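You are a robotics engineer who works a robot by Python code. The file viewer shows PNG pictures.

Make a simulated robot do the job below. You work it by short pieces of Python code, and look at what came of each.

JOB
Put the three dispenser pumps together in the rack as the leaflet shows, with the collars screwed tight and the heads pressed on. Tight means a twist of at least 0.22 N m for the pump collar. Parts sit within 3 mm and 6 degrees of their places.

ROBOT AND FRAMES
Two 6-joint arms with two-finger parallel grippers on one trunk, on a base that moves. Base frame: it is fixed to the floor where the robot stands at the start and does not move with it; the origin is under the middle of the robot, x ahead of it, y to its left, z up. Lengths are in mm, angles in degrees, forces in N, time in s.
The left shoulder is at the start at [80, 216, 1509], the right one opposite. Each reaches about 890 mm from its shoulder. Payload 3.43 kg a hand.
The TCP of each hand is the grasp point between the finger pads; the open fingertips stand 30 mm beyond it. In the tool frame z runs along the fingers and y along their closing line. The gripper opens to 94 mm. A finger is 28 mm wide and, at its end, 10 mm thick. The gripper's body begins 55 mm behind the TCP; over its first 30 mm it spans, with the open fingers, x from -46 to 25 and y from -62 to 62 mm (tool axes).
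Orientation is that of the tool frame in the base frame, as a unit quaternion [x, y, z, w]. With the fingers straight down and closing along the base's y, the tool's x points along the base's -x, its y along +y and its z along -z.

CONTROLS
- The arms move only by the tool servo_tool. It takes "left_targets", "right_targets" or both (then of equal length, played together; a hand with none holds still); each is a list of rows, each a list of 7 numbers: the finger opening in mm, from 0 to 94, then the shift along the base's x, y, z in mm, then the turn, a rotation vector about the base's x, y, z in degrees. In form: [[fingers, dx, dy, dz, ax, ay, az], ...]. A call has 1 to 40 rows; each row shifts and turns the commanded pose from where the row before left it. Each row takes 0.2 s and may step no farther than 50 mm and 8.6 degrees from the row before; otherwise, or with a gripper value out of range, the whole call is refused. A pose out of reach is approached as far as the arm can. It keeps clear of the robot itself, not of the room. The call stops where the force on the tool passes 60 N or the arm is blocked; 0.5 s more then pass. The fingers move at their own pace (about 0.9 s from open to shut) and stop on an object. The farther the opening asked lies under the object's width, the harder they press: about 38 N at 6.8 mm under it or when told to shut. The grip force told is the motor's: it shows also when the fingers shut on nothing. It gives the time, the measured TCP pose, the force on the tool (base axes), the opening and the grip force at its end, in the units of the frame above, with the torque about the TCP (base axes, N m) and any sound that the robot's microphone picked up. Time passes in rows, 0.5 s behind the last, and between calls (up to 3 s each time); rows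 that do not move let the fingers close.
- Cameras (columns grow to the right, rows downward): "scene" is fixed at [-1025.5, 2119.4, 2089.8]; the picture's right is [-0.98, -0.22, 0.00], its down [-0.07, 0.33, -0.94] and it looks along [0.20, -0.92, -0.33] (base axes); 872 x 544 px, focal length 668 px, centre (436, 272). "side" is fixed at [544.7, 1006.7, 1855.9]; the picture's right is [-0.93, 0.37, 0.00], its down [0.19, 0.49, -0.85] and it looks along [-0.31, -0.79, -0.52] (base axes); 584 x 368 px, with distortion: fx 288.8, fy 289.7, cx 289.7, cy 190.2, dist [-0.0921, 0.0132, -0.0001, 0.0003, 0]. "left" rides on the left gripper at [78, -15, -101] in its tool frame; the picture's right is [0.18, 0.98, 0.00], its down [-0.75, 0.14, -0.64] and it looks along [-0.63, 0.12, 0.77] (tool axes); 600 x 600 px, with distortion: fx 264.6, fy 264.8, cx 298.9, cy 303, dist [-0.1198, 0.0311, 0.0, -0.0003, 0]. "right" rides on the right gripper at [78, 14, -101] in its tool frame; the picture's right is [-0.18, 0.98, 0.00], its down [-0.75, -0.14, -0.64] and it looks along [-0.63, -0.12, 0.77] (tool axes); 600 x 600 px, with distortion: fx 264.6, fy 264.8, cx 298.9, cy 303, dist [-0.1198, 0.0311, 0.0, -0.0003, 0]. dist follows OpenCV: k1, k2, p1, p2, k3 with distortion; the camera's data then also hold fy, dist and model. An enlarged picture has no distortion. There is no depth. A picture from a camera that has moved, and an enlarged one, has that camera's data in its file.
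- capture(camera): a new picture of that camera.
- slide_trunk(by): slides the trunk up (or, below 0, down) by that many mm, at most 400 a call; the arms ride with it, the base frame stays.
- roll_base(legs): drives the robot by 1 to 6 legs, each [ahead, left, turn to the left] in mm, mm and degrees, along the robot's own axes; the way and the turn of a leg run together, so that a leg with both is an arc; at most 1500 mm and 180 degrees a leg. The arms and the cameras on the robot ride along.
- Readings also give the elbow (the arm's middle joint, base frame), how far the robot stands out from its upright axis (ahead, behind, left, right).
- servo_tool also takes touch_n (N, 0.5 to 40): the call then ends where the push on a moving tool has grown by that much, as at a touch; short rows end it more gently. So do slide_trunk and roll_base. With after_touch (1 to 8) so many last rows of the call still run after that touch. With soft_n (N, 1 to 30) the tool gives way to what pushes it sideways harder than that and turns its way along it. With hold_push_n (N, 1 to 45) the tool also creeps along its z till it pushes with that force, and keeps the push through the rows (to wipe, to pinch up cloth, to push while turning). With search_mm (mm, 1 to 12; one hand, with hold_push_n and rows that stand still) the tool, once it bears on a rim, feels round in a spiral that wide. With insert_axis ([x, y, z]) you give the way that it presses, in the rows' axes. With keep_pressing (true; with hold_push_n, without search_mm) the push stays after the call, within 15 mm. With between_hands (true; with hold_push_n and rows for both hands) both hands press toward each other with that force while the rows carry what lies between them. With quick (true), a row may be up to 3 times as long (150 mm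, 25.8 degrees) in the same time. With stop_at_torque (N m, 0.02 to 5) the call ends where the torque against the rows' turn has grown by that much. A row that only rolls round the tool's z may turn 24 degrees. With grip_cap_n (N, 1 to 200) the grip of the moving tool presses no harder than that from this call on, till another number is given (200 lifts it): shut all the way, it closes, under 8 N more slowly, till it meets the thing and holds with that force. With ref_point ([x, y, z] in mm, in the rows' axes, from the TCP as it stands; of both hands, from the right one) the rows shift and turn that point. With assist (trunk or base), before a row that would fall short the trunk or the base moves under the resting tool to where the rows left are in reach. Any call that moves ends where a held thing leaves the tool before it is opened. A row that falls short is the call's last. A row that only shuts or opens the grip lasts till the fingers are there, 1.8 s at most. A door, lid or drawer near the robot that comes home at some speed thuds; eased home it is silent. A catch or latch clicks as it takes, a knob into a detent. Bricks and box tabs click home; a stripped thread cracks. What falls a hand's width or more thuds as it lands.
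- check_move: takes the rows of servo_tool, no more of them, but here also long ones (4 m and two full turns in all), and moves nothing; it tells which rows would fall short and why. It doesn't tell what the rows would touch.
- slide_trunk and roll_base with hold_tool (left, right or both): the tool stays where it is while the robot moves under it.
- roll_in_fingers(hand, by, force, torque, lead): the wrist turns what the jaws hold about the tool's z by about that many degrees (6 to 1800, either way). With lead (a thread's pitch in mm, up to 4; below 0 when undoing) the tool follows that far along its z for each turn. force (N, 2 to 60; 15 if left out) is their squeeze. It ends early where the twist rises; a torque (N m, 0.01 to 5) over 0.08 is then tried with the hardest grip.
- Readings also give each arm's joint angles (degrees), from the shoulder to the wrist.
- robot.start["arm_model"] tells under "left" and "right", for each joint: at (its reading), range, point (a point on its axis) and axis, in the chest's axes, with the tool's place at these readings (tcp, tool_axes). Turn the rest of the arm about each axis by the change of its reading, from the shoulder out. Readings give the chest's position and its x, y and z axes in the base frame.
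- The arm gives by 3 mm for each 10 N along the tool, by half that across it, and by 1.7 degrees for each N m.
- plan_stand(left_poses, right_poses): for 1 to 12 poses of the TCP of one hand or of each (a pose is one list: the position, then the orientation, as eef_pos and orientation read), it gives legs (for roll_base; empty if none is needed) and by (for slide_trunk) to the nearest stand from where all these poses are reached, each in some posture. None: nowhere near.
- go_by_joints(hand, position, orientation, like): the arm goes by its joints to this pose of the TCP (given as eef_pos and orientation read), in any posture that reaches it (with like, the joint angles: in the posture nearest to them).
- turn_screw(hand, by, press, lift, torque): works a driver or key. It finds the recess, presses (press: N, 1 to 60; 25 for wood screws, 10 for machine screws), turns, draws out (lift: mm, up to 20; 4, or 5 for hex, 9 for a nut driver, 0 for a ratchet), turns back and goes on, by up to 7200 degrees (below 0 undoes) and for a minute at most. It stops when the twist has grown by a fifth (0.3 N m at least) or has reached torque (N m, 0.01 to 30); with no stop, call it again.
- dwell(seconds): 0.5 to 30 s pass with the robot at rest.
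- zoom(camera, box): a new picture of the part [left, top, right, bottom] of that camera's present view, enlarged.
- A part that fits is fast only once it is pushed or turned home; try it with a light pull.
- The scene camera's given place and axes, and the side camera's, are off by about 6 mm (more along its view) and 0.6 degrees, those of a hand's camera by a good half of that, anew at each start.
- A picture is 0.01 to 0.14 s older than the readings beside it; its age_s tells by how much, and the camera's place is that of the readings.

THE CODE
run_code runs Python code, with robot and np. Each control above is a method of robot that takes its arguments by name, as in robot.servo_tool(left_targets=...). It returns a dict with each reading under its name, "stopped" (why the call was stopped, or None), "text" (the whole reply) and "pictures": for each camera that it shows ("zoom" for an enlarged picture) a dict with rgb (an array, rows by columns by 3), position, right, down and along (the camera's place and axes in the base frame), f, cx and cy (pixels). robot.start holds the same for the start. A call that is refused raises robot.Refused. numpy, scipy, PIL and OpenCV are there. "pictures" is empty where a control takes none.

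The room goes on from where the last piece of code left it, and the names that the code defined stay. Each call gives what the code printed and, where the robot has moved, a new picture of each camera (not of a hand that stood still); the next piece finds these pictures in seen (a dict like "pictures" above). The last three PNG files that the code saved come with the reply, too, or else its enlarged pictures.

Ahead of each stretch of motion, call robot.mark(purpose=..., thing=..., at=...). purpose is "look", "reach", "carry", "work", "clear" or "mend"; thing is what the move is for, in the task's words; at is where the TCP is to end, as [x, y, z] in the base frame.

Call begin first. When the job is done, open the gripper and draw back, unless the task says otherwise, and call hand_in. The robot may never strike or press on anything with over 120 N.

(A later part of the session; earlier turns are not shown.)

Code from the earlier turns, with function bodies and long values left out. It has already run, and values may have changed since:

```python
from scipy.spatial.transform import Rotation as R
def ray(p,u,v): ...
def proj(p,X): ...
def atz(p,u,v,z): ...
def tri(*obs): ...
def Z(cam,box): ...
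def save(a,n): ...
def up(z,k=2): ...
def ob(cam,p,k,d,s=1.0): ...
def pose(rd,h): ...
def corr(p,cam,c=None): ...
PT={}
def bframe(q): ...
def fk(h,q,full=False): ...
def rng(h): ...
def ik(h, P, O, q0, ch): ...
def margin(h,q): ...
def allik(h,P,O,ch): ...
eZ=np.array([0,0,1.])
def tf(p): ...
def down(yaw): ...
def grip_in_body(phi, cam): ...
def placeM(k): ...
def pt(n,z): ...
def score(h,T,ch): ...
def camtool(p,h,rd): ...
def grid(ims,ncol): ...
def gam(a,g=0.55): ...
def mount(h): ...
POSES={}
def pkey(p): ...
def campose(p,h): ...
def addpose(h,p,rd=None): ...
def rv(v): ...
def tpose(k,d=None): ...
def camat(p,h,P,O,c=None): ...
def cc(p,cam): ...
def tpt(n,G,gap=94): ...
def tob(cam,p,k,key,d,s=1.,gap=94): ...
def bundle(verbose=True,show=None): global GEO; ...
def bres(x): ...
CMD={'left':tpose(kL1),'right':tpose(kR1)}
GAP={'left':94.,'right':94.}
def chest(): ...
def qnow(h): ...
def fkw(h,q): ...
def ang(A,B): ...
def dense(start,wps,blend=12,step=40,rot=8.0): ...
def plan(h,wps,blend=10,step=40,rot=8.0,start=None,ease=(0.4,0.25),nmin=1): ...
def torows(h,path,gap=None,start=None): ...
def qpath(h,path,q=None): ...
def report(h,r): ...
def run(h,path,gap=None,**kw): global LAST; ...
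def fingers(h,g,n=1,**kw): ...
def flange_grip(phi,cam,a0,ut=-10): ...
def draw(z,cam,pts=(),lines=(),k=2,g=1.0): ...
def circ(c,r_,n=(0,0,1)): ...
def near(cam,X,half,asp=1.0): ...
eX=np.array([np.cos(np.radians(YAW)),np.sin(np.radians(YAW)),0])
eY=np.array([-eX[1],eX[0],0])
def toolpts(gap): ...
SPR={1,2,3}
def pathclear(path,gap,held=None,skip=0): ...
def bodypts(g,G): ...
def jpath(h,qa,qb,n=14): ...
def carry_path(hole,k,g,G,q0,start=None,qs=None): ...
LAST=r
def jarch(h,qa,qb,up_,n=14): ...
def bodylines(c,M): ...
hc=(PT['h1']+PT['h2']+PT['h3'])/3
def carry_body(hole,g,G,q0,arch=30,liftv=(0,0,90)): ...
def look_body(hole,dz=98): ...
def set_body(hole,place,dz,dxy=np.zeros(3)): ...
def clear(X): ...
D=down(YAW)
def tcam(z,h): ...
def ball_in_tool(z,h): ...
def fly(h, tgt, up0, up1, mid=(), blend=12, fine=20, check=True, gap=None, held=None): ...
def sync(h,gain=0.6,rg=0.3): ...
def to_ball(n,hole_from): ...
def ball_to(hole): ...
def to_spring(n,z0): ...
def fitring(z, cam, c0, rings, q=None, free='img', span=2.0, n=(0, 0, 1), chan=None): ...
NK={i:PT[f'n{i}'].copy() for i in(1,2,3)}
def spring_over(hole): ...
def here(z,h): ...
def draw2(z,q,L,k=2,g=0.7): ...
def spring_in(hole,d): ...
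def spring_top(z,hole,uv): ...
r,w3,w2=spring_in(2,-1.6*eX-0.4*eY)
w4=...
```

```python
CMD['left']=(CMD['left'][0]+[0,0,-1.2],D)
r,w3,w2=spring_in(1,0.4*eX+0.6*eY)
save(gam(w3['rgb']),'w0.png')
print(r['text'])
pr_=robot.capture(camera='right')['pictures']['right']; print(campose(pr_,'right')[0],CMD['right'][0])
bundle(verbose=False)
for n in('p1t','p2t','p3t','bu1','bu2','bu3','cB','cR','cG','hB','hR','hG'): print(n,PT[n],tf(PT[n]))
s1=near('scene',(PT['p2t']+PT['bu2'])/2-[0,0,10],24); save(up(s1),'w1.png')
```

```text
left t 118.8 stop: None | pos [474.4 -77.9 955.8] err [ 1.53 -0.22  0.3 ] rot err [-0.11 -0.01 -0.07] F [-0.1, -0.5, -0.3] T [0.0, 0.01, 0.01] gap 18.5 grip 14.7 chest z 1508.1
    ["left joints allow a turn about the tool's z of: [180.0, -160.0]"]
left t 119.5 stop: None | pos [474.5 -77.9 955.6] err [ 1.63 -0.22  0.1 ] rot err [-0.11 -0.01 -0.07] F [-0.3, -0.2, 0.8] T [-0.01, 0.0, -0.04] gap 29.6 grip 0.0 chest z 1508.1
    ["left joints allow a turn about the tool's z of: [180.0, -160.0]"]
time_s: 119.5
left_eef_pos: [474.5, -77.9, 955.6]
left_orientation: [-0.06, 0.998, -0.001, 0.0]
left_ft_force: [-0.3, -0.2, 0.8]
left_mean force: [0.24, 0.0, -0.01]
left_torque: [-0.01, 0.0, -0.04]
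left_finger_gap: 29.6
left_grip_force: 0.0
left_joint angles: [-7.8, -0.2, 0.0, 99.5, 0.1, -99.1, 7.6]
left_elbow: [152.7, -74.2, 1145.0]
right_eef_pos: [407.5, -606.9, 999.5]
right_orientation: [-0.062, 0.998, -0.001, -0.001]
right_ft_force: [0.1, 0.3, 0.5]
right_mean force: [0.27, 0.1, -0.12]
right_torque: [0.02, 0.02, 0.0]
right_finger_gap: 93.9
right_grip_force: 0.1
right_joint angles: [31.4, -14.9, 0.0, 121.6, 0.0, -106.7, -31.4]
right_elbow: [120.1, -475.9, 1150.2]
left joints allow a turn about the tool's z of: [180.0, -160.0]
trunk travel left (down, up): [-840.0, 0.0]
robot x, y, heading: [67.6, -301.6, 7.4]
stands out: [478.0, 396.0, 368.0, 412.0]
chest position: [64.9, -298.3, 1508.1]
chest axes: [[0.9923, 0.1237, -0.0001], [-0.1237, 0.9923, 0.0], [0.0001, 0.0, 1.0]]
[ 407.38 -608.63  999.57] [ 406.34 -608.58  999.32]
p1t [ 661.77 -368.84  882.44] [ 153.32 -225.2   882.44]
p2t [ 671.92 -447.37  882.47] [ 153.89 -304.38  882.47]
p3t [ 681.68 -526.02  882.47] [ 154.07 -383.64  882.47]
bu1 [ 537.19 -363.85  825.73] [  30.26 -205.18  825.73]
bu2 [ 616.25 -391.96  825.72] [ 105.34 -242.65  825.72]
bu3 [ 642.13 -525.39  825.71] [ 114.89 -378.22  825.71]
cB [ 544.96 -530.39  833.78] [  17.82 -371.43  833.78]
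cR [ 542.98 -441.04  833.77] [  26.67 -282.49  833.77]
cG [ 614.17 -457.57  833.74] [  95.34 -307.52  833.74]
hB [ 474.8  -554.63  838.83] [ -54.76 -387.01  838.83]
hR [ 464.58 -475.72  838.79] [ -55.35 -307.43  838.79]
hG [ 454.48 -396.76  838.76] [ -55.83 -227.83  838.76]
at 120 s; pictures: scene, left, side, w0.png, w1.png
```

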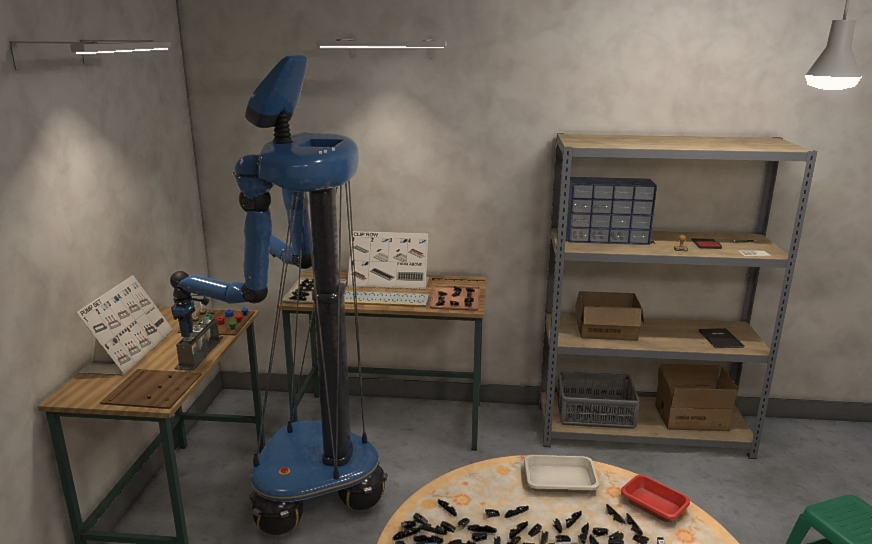

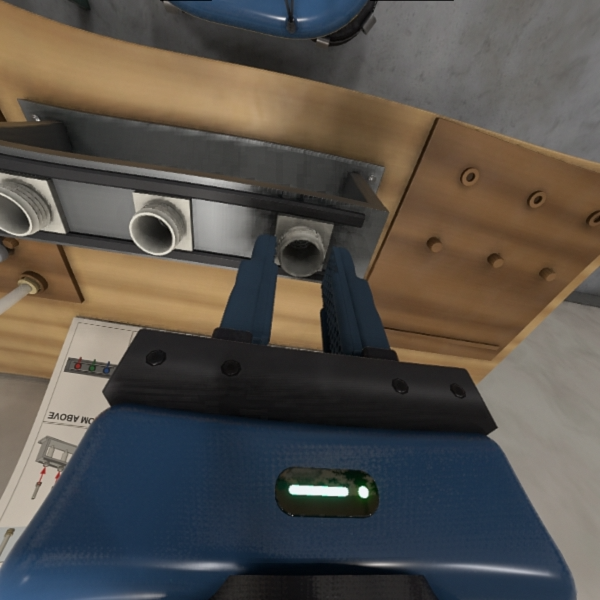

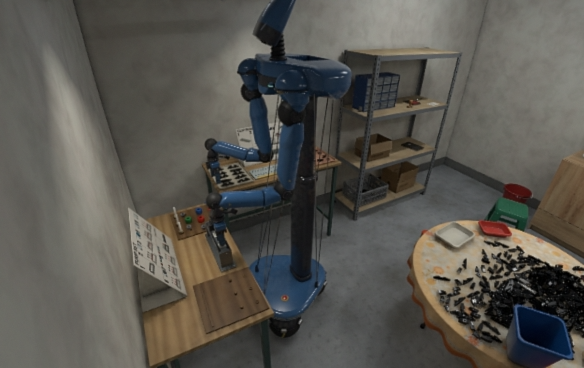

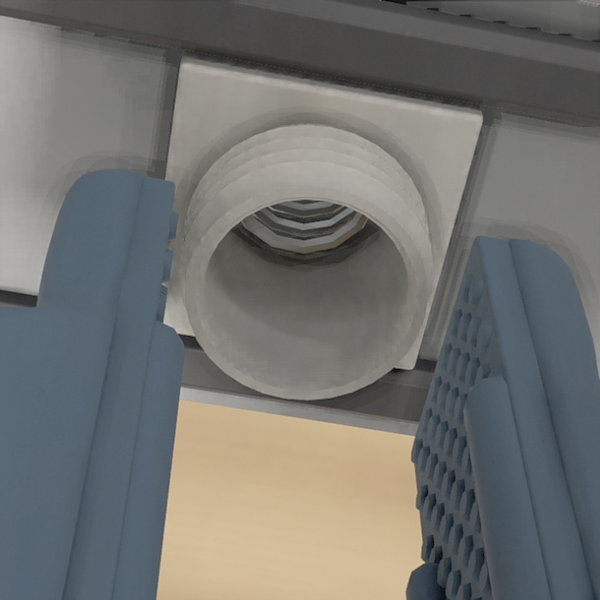

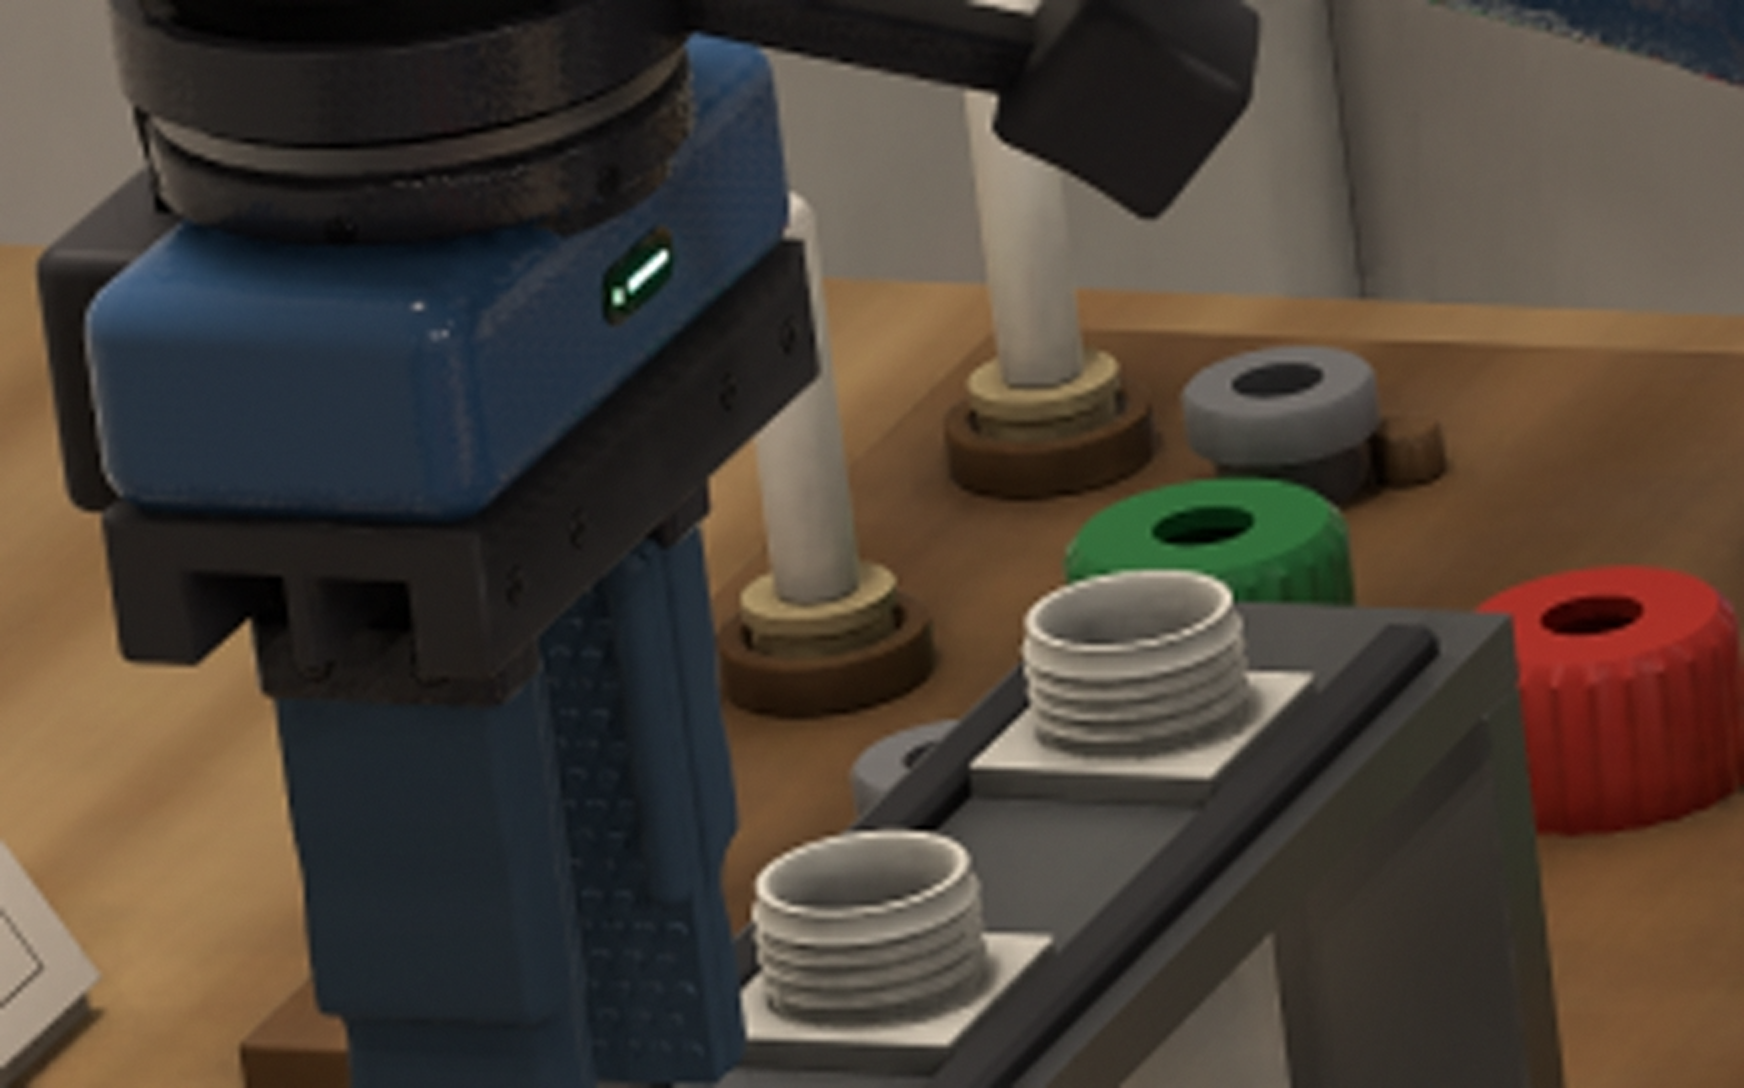

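```python
SPR.clear()
def run2(pl,pr,gl=None,gr=None,**kw):
    global LAST
    rl=torows('left',pl,gl); rr=torows('right',pr,gr)
    r=robot.servo_tool(left_targets=rl,right_targets=rr,**kw); LAST=r
    for h,p,rw in(('left',pl,rl),('right',pr,rr)): GAP[h]=rw[-1][0]; CMD[h]=p[-1]; report(h,r)
    return r
CMD['right']=(np.array([407.0,-608.2,999.4]),R.from_quat([-0.062,0.998,-0.0003,-0.0003]).as_matrix())
pre=(np.r_[PT['p1t'][:2],928],D)
pr=plan('right',[(np.r_[PT['p1t'][:2],985],D),pre],blend=14,ease=(0.35,0.2))
pl=plan('left',[(np.r_[CMD['left'][0][:2],985],D),(np.r_[(NK[1]+78*eX+14*eY)[:2],1000],D)],nmin=len(pr))
print(len(pr),len(pl),qpath('right',pr)[1],robot.check_move(left_targets=torows('left',pl),right_targets=torows('right',pr))['text'])
robot.mark(purpose='reach',thing='first piston (the left hand draws off)',at=[float(pre[0][0]),float(pre[0][1]),890.])
r=run2(pl,pr,30,26)
b1=near('left',NK[1],50); p=robot.capture(camera='right')['pictures']['right']; kR4=addpose('right',p,LAST); print(POSES[kR4][1]-CMD['right'][0])
b2=near('right',PT['p1t']-[0,0,35],60); b3=Z('right',[0,20,330,330])
save(grid([gam(b1['rgb']),draw(b2,'right',[PT['p1t']],[circ(PT['p1t']-[0,0,1],5.5),circ(np.r_[PT['p1t'][:2],820],9.7)],k=1)],2),'w.png')
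save(draw(b3,'right',[PT[n] for n in('p2t','p3t','bu1','bu2','bu3','cB','cR','cG')]),'w1.png')
```

```text
13 13 (np.float64(8.1), 1, array([  23.,  -12.,  119.,   -0., -107.,  -23.])) every row is in reach
left t 123.3 stop: None | pos [ 548.6  -54.9 1001.5] err [0.32 0.09 1.5 ] rot err [-0.11 -0.01 -0.07] F [-0.4, 0.4, 0.3] T [-0.03, -0.02, -0.08] gap 29.6 grip 0.0 chest z 1508.1
    ["left joints allow a turn about the tool's z of: [170.0, -160.0]", "right joints allow a turn about the tool's z of: [160.0, -180.0]"]
right t 123.3 stop: None | pos [ 660.7 -369.3  929. ] err [-1.07 -0.46  1.  ] rot err [0.   0.   0.05] F [0.4, -0.7, -0.9] T [0.04, 0.02, 0.0] gap 26.0 grip 0.0 chest z 1508.1
    ["left joints allow a turn about the tool's z of: [170.0, -160.0]", "right joints allow a turn about the tool's z of: [160.0, -180.0]"]
[-1.59 -0.79  0.91]
at 123 s; pictures: scene, right, left, side, w.png, w1.png
```

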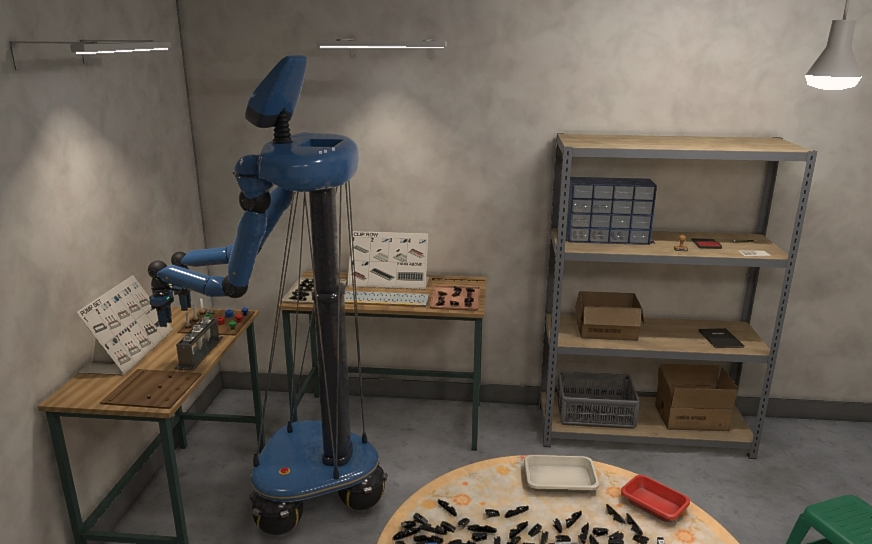

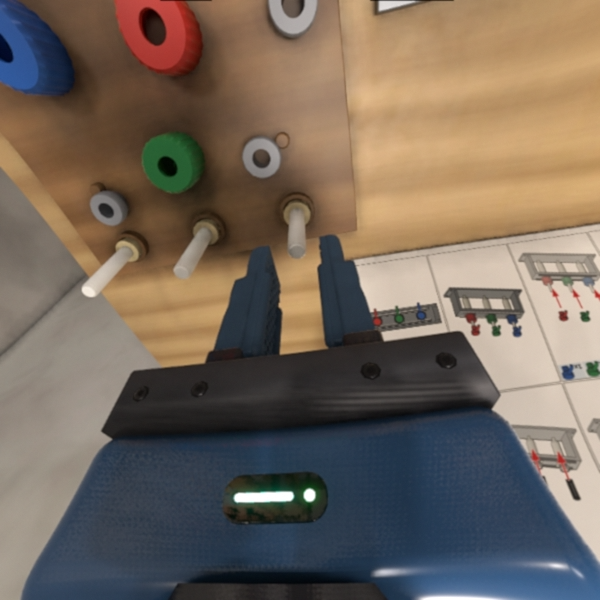

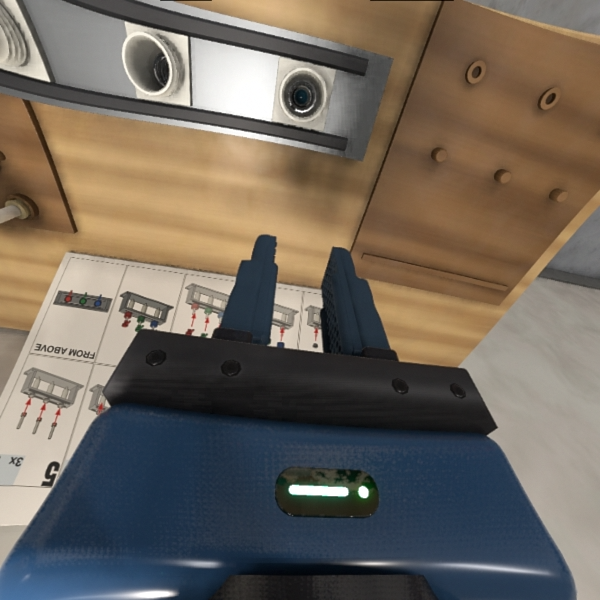

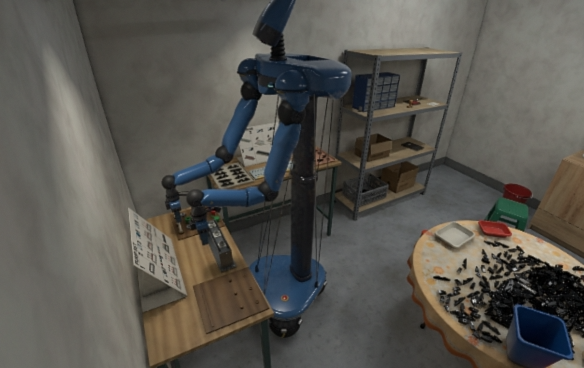

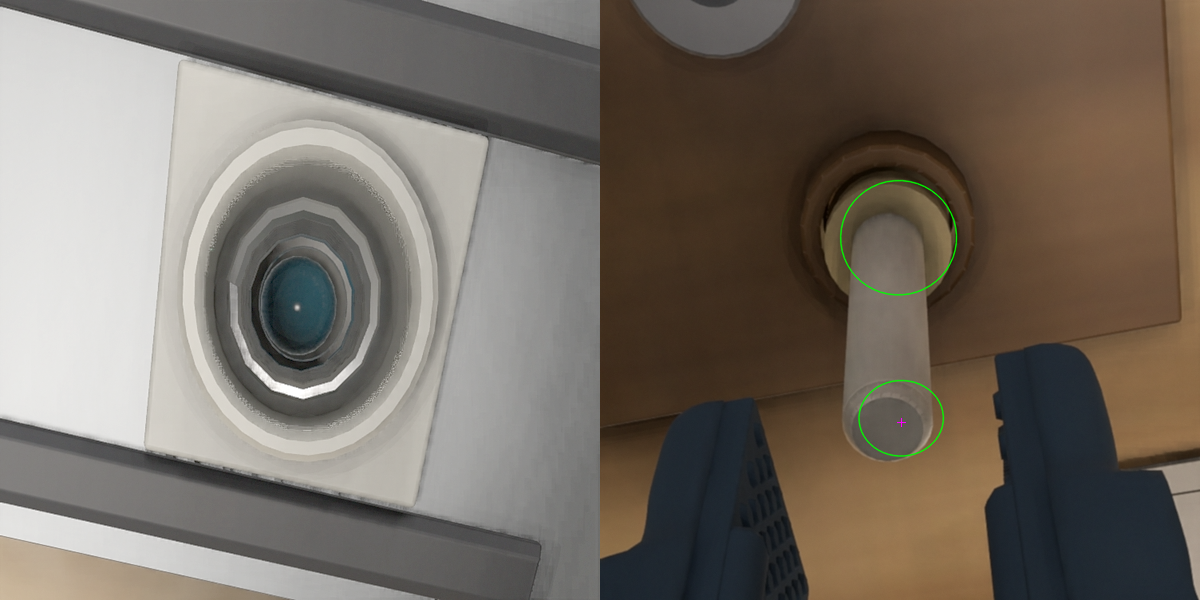

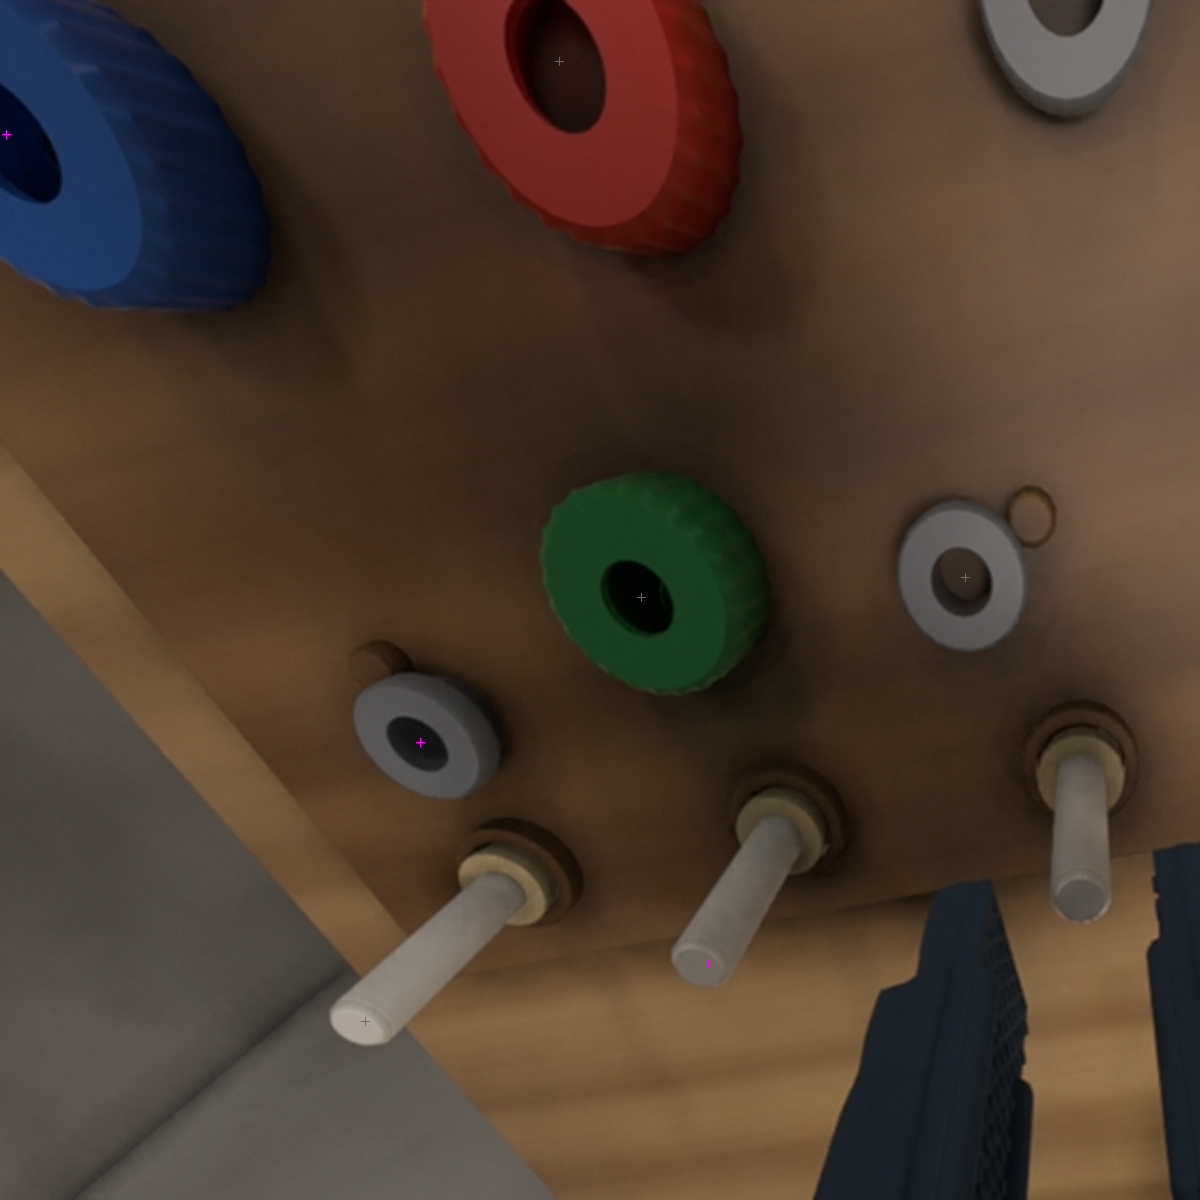

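```python
ob('right',b2,1,dict(p1t=(289,426),RTbl=(581,321)),1)
ob('right',b3,2,dict(p2t=(699,965),p3t=(360,1023),bu2=(962,582),bu3=(417,744),cG=(637,597),cR=(556,60)),0.8)
bundle(show=['p1t','p2t','p3t','bu1','bu2','bu3','cG'])
q=cc(b2,'right'); print('stem',np.linalg.norm(atz(q,242,420,880.5)-atz(q,334,420,880.5)),'head',np.linalg.norm(atz(q,222,243,820)-atz(q,354,243,820)))
q=cc(b3,'right'); print('bush od/id',np.linalg.norm(atz(q,898/2,575/2,825.7)-atz(q,1026/2,580/2,825.7)),np.linalg.norm(atz(q,931/2,580/2,825.7)-atz(q,992/2,583/2,825.7)))
P,O=tpose(kR4); CMD['right']=(CMD['right'][0]+0.7*(P-CMD['right'][0]),D)
pick=(np.r_[PT['p1t'][:2],890],D)
pl=plan('left',[(np.r_[(hc+50*eX+330*eY)[:2],1000],D)]); pr=plan('right',[(pick[0]+25*eZ,D),pick],blend=2,nmin=len(pl))
r=run2(pl,pr,30,26)
b2=near('right',PT['p1t']-[0,0,25],50)
r=fingers('right',7)
b4=near('right',PT['p1t']-[0,0,25],50)
def intool(z,h,L,k=1,g=0.7): return draw2(z,tcam(z,h),L,k=k,g=g)
L=[circ([0,0,890-882.4+1.5],5.9),circ([0,0,70],10.5)]
save(grid([intool(b2,'right',L),intool(b4,'right',L)],2),'w.png')
```

```text
{'scene': array([-0.41,  0.32, -0.11,  3.21, -0.73, -0.05]), 'side': array([-0.27, -0.16, -0.19, -4.73,  0.32,  5.83]), 'left': array([ 0.29, -0.04, -0.15, -0.67,  0.44, -0.06]), 'right': array([-0.04,  0.19,  0.15, -0.28, -0.46,  0.7 ])} 
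GEO [ 13.7   29.96   0.75  24.25  21.59  39.39 -64.08   7.49  15.88 -48.57] 
poses [array([ 0.03,  0.02, -0.01,  0.21, -0.12, -0.01]), array([0.01, 0.  , 0.02, 0.05, 0.19, 0.08]), array([ 0.01, -0.04,  0.07, -0.35,  0.3 , -0.08]), array([-0.01,  0.01, -0.02, -0.37, -0.4 , -0.53]), array([-0.01, -0.01,  0.03,  0.36,  0.27,  0.26]), array([ 0.  ,  0.03,  0.05, -0.03,  0.66, -0.19])]
p1t [ 662.1 -369.8  882.1] [0.5 0.3 0.6] | p2t [ 672.4 -448.4  882.1] [0.6 0.5 0.6] | p3t [ 682.1 -526.8  882.2] [0.7 0.8 0.6] | bu1 [ 537.2 -364.1  825.6] [0.5 0.4 0.6] | bu2 [ 616.7 -392.2  825.6] [0.4 0.4 0.5] | bu3 [ 642.3 -525.7  825.6] [0.5 0.5 0.5] | cG [ 614.  -457.7  833.8] [0.4 0.4 0.5] | 
rms 0.5108714805300595 [(('left', 'bu2'), array([-0.1,  3. ])), (('scene', ('pad', 1, -1)), array([3.2, 0.3]))]
stem 12.061467472066125 head 22.12254589055243
bush od/id 26.867945340753256 12.831771612280448
left t 125.5 stop: None | pos [ 492.3  171.5 1001.3] err [0.46 1.31 1.3 ] rot err [-0.11 -0.01 -0.07] F [0.0, -0.7, 0.1] T [-0.03, -0.01, 0.03] gap 29.6 grip 0.2 chest z 1508.1
    ["left joints allow a turn about the tool's z of: [140.0, -190.0]", "right joints allow a turn about the tool's z of: [160.0, -180.0]"]
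right t 125.5 stop: None | pos [ 662.8 -370.2  890.3] err [ 0.67 -0.45  0.3 ] rot err [0.   0.   0.05] F [-0.1, 0.2, 0.9] T [0.03, 0.0, 0.0] gap 26.0 grip 0.0 chest z 1508.1
    ["left joints allow a turn about the tool's z of: [140.0, -190.0]", "right joints allow a turn about the tool's z of: [160.0, -180.0]"]
right t 126.6 stop: None | pos [ 662.1 -370.2  890.6] err [-0.03 -0.45  0.6 ] rot err [-0.11 -0.01  0.05] F [0.5, -0.1, 0.5] T [-0.02, 0.01, 0.0] gap 10.9 grip 18.9 chest z 1508.1
    ["right joints allow a turn about the tool's z of: [160.0, -180.0]"]
at 127 s; pictures: scene, right, left, side, w.png
```

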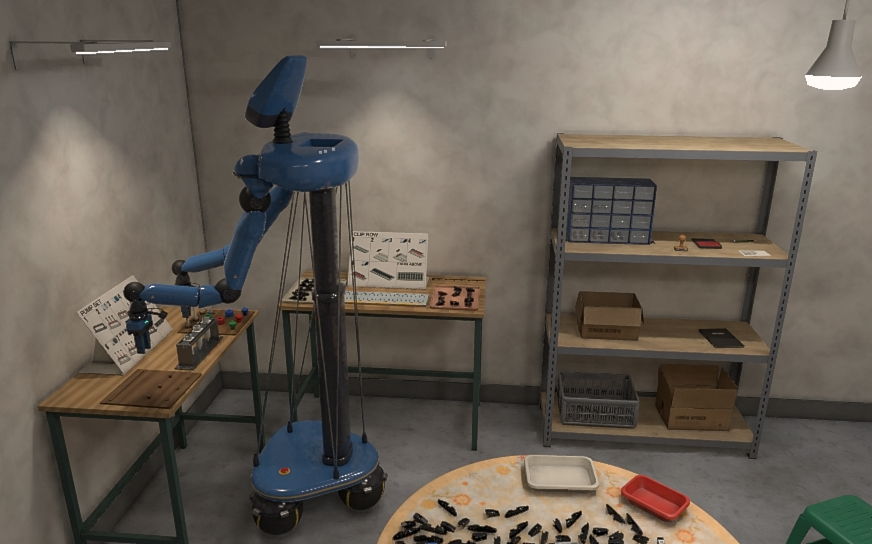

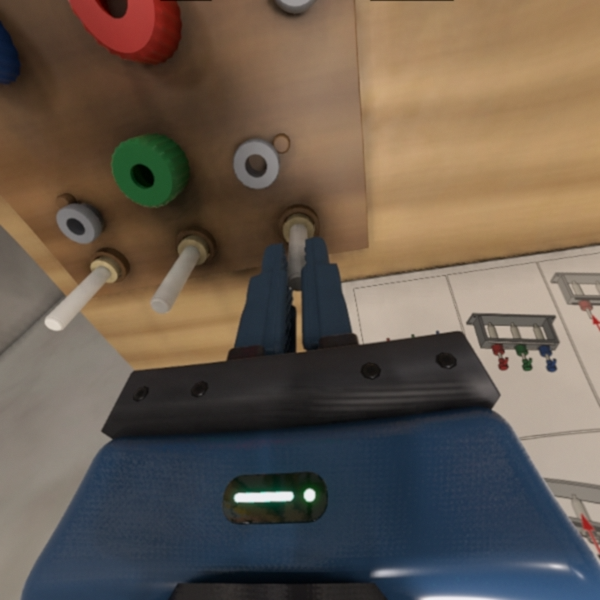

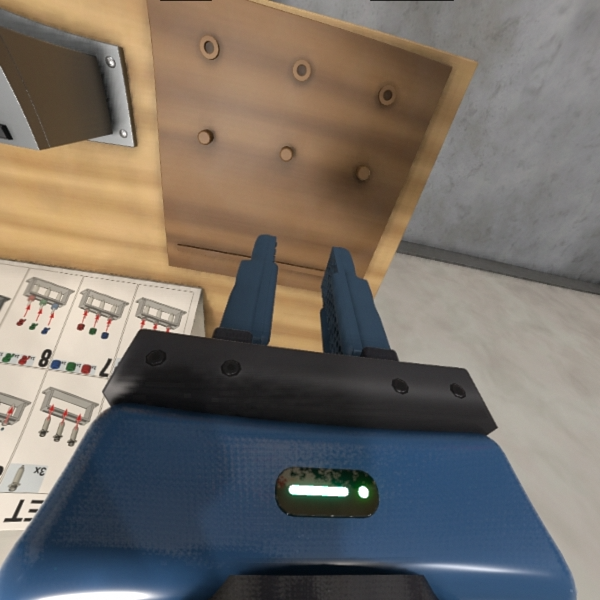

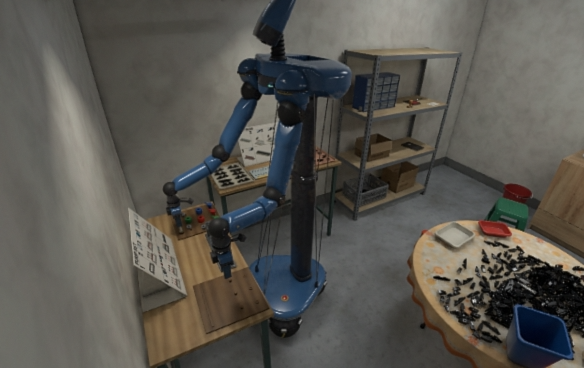

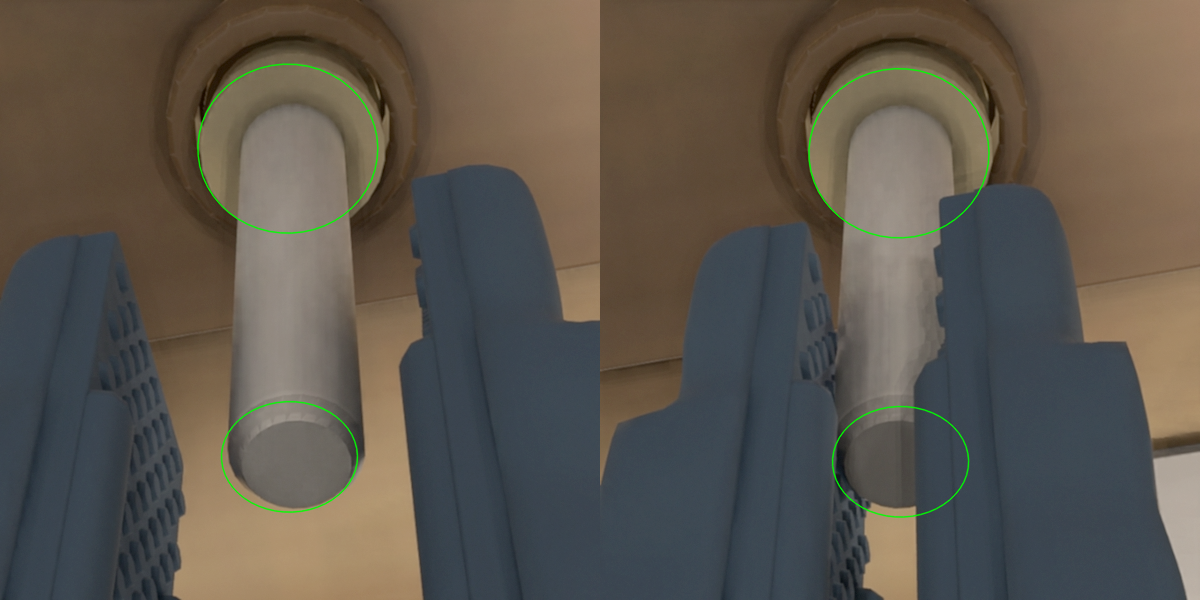

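```python
robot.mark(purpose='carry',thing='first piston to the left body',at=[float(NK[1][0]),float(NK[1][1]),980.])
via=(np.r_[(hc+78*eX-56*eY)[:2],1024],D)
path=plan('right',[(CMD['right'][0]+110*eZ,D),via],blend=14,ease=(0.35,0.4)); print(np.array([p for p,o in path[:3]])-CMD['right'][0],qpath('right',path)[1],pathclear(path,11,[[0,0,84],[11,0,84],[0,11,84]],skip=2))
r=run('right',path)
p=robot.capture(camera='right')['pictures']['right']; kR5=addpose('right',p,LAST)
c1=near('right',NK[3],50); c2=near('right',NK[2],50); c3=near('right',NK[1],50)
d={}
for z,i in((c1,3),(c2,2),(c3,1)):
    c,uv,q_=fitring(z,'right',NK[i],[(13.1,0,-1),(11.7,0,1)],span=2.5); print(i,c-NK[i],q_)
    if q_>0.4: ob('right',z,1,{f'n{i}':uv},0.8)
tgt=(np.r_[NK[1][:2],922.4+83.5+5]+0.6*eX,D)
path=plan('right',[(np.r_[tgt[0][:2],1024],D),tgt],blend=6,ease=(0.5,0.2)); print(qpath('right',path)[1])
r=run('right',path)
e1=near('right',NK[1]+[0,0,25],55); e2=near('scene',NK[1]+[0,0,18],16); e3=near('side',NK[1]+[0,0,18],16)
save(grid([gam(c1['rgb']),gam(c2['rgb'])],2),'w0.png'); save(up(e1),'w1.png'); save(grid([e2['rgb'],e3['rgb']],2),'w2.png')
```

```text
[[ 0.    0.   12.33]
 [ 0.    0.   36.99]
 [-0.01  0.01 72.22]] (np.float64(11.1), 9, array([ -29.,   23.,   81.,    0., -104.,   30.])) {'table': (71, 2), 'rack': (51, 9), 'top1': (130, 9), 'top2': (66, 9), 'top3': (54, 9), 'leaf': (93, 2)}
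right t 129.0 stop: None | pos [ 567.  -209.3 1024.8] err [0.66 0.29 0.8 ] rot err [-0.11 -0.01  0.05] F [0.4, -0.5, 1.2] T [0.0, -0.01, -0.01] gap 10.9 grip 18.7 chest z 1508.1
    ["right joints allow a turn about the tool's z of: [140.0, -200.0]"]
3 [ 1.54 -1.7   0.  ] 0.5401646021663158
2 [ 0.78 -0.65  0.  ] 0.8207319904684622
1 [ 0.68 -0.41  0.  ] 0.8613481643503702
(np.float64(11.2), 0, array([ -32.,   23.,   81.,    0., -104.,   32.]))
right t 130.8 stop: None | pos [ 472.9  -80.2 1011.9] err [-0.24 -1.95  1.  ] rot err [-0.11 -0.01  0.05] F [-0.5, 0.1, -0.4] T [0.0, 0.0, 0.01] gap 10.9 grip 19.4 chest z 1508.1
    ["right joints allow a turn about the tool's z of: [120.0, -220.0]"]
at 131 s; pictures: scene, right, side, w0.png, w1.png, w2.png
```

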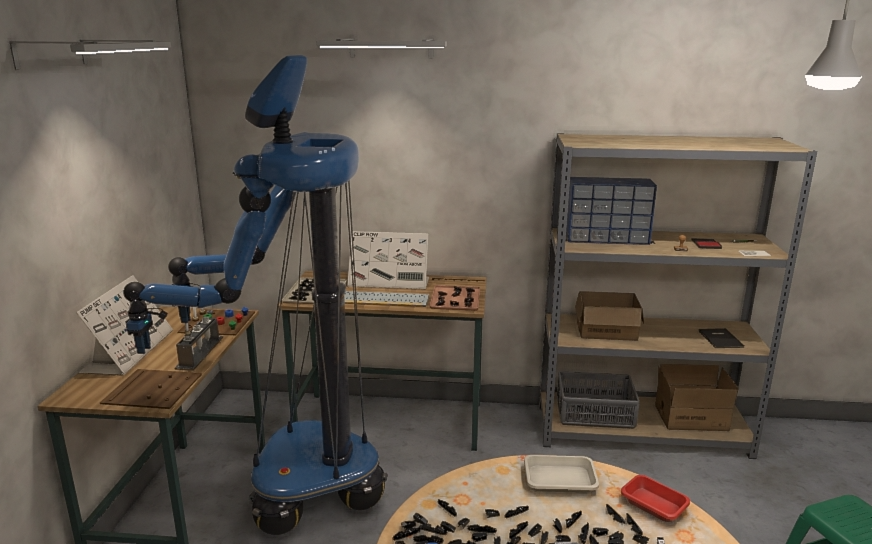

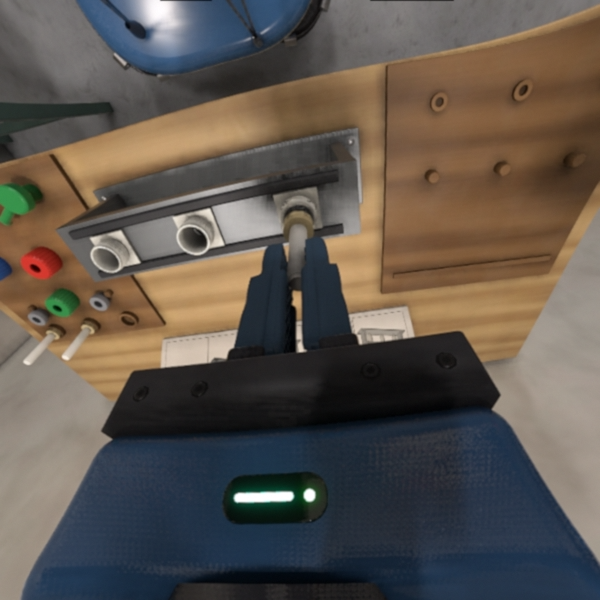

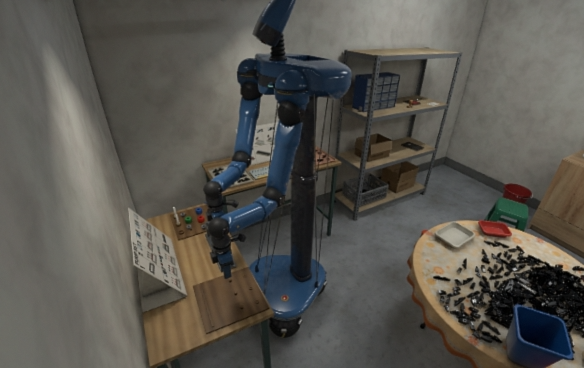

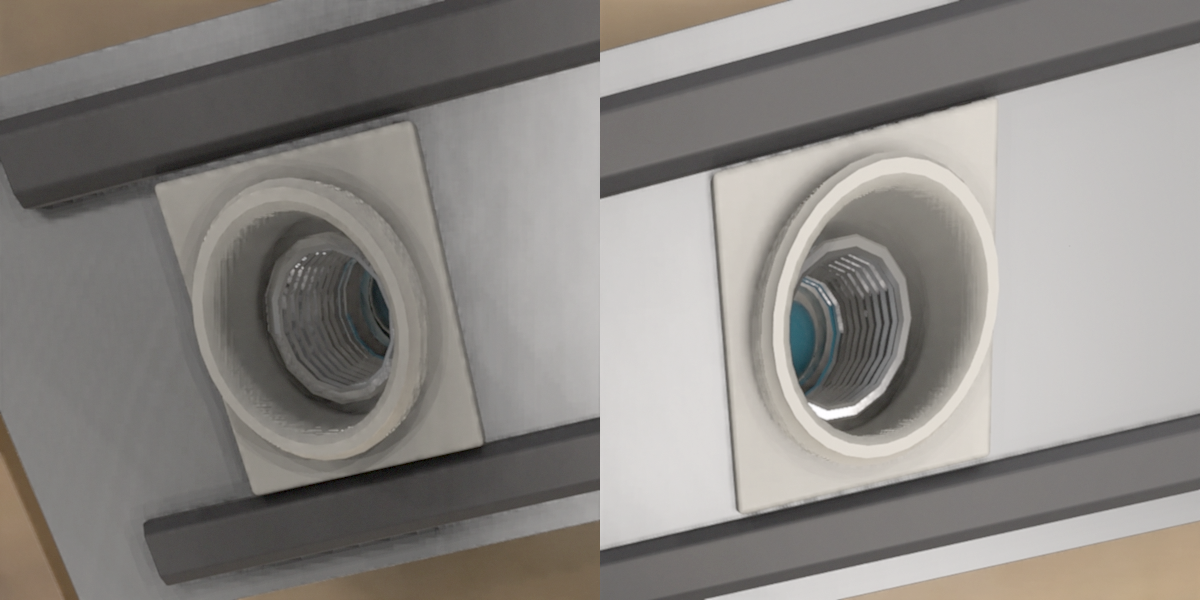

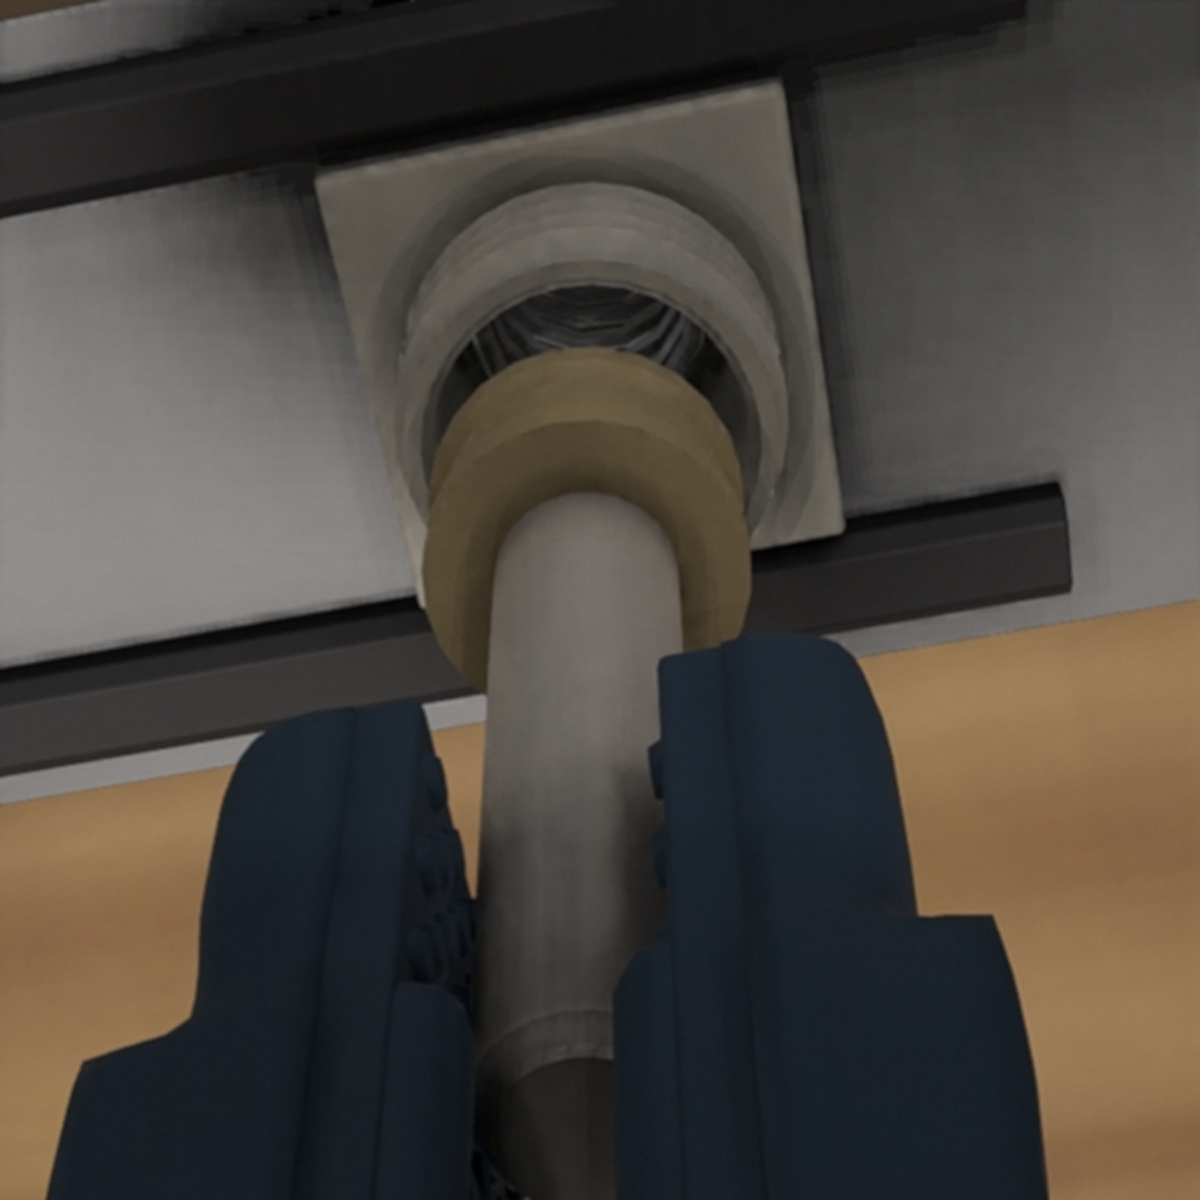

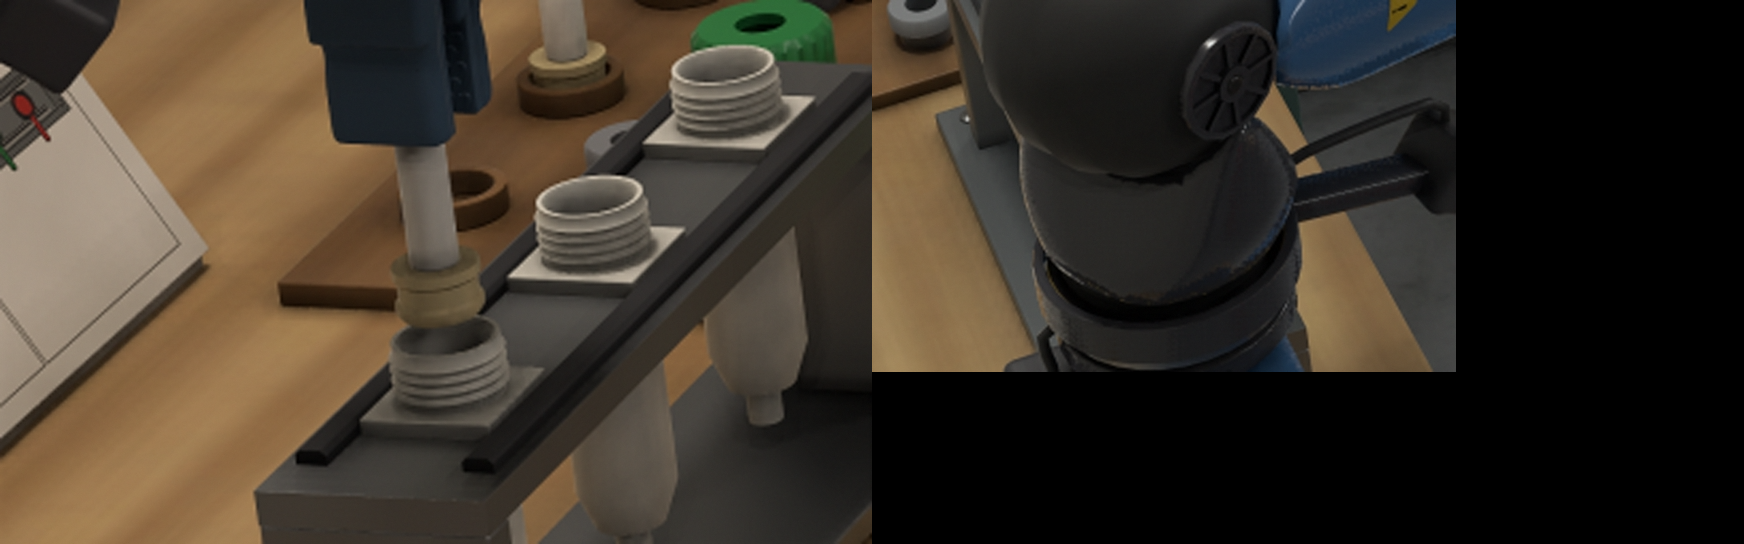

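```python
def vplane(q,uv):
    o,d=ray(q,*uv); n=np.cross(d,eZ); n/=np.linalg.norm(n); return n[:2],n[:2]@o[:2]
def axis_xy(*qs):
    A=[];b=[]
    for q,uv in qs: n,c=vplane(q,uv); A.append(n); b.append(c)
    return np.linalg.lstsq(np.array(A),np.array(b),rcond=None)[0]
qh=cc(e1,'right'); qs=cc(e2,'scene')
held=axis_xy((qh,(587/2,560/2)),(qs,(439.5,293))); targ=axis_xy((qh,(593/2,430/2)),(qs,(446.5,338))); print(held,targ,targ-held)
dxy=np.r_[targ-held,0]
P=CMD['right'][0]+dxy
r=run('right',plan('right',[(P-2.5*eZ,D),(np.r_[P[:2],978.5],D)],blend=0.7,step=4),touch_n=4)
r=fingers('right',7,n=3); print(r['right_mean force'])
e1=near('right',NK[1]+[0,0,15],55); e2=near('scene',NK[1]+[0,0,18],16)
save(grid([gam(e1['rgb'],.7),e2['rgb']],2),'w2.png')
```

```text
[472.69 -79.14] [472.08 -78.64] [-0.61  0.51]
right t 133.2 stop: None | pos [474.  -77.6 981.1] err [1.47 0.15 2.6 ] rot err [-0.11 -0.01  0.05] F [-0.8, -1.6, 2.3] T [-0.08, 0.03, 0.0] gap 10.9 grip 19.0 chest z 1508.2
    ["right joints allow a turn about the tool's z of: [120.0, -220.0]"]
right t 133.9 stop: None | pos [474.  -77.6 981.1] err [1.47 0.15 2.6 ] rot err [-0.11 -0.01  0.05] F [-1.2, -0.6, 2.3] T [-0.02, 0.0, 0.01] gap 10.9 grip 19.6 chest z 1508.1
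    ["right joints allow a turn about the tool's z of: [120.0, -220.0]"]
[-0.12, -0.22, 2.42]
at 134 s; pictures: scene, right, side, w2.png
```

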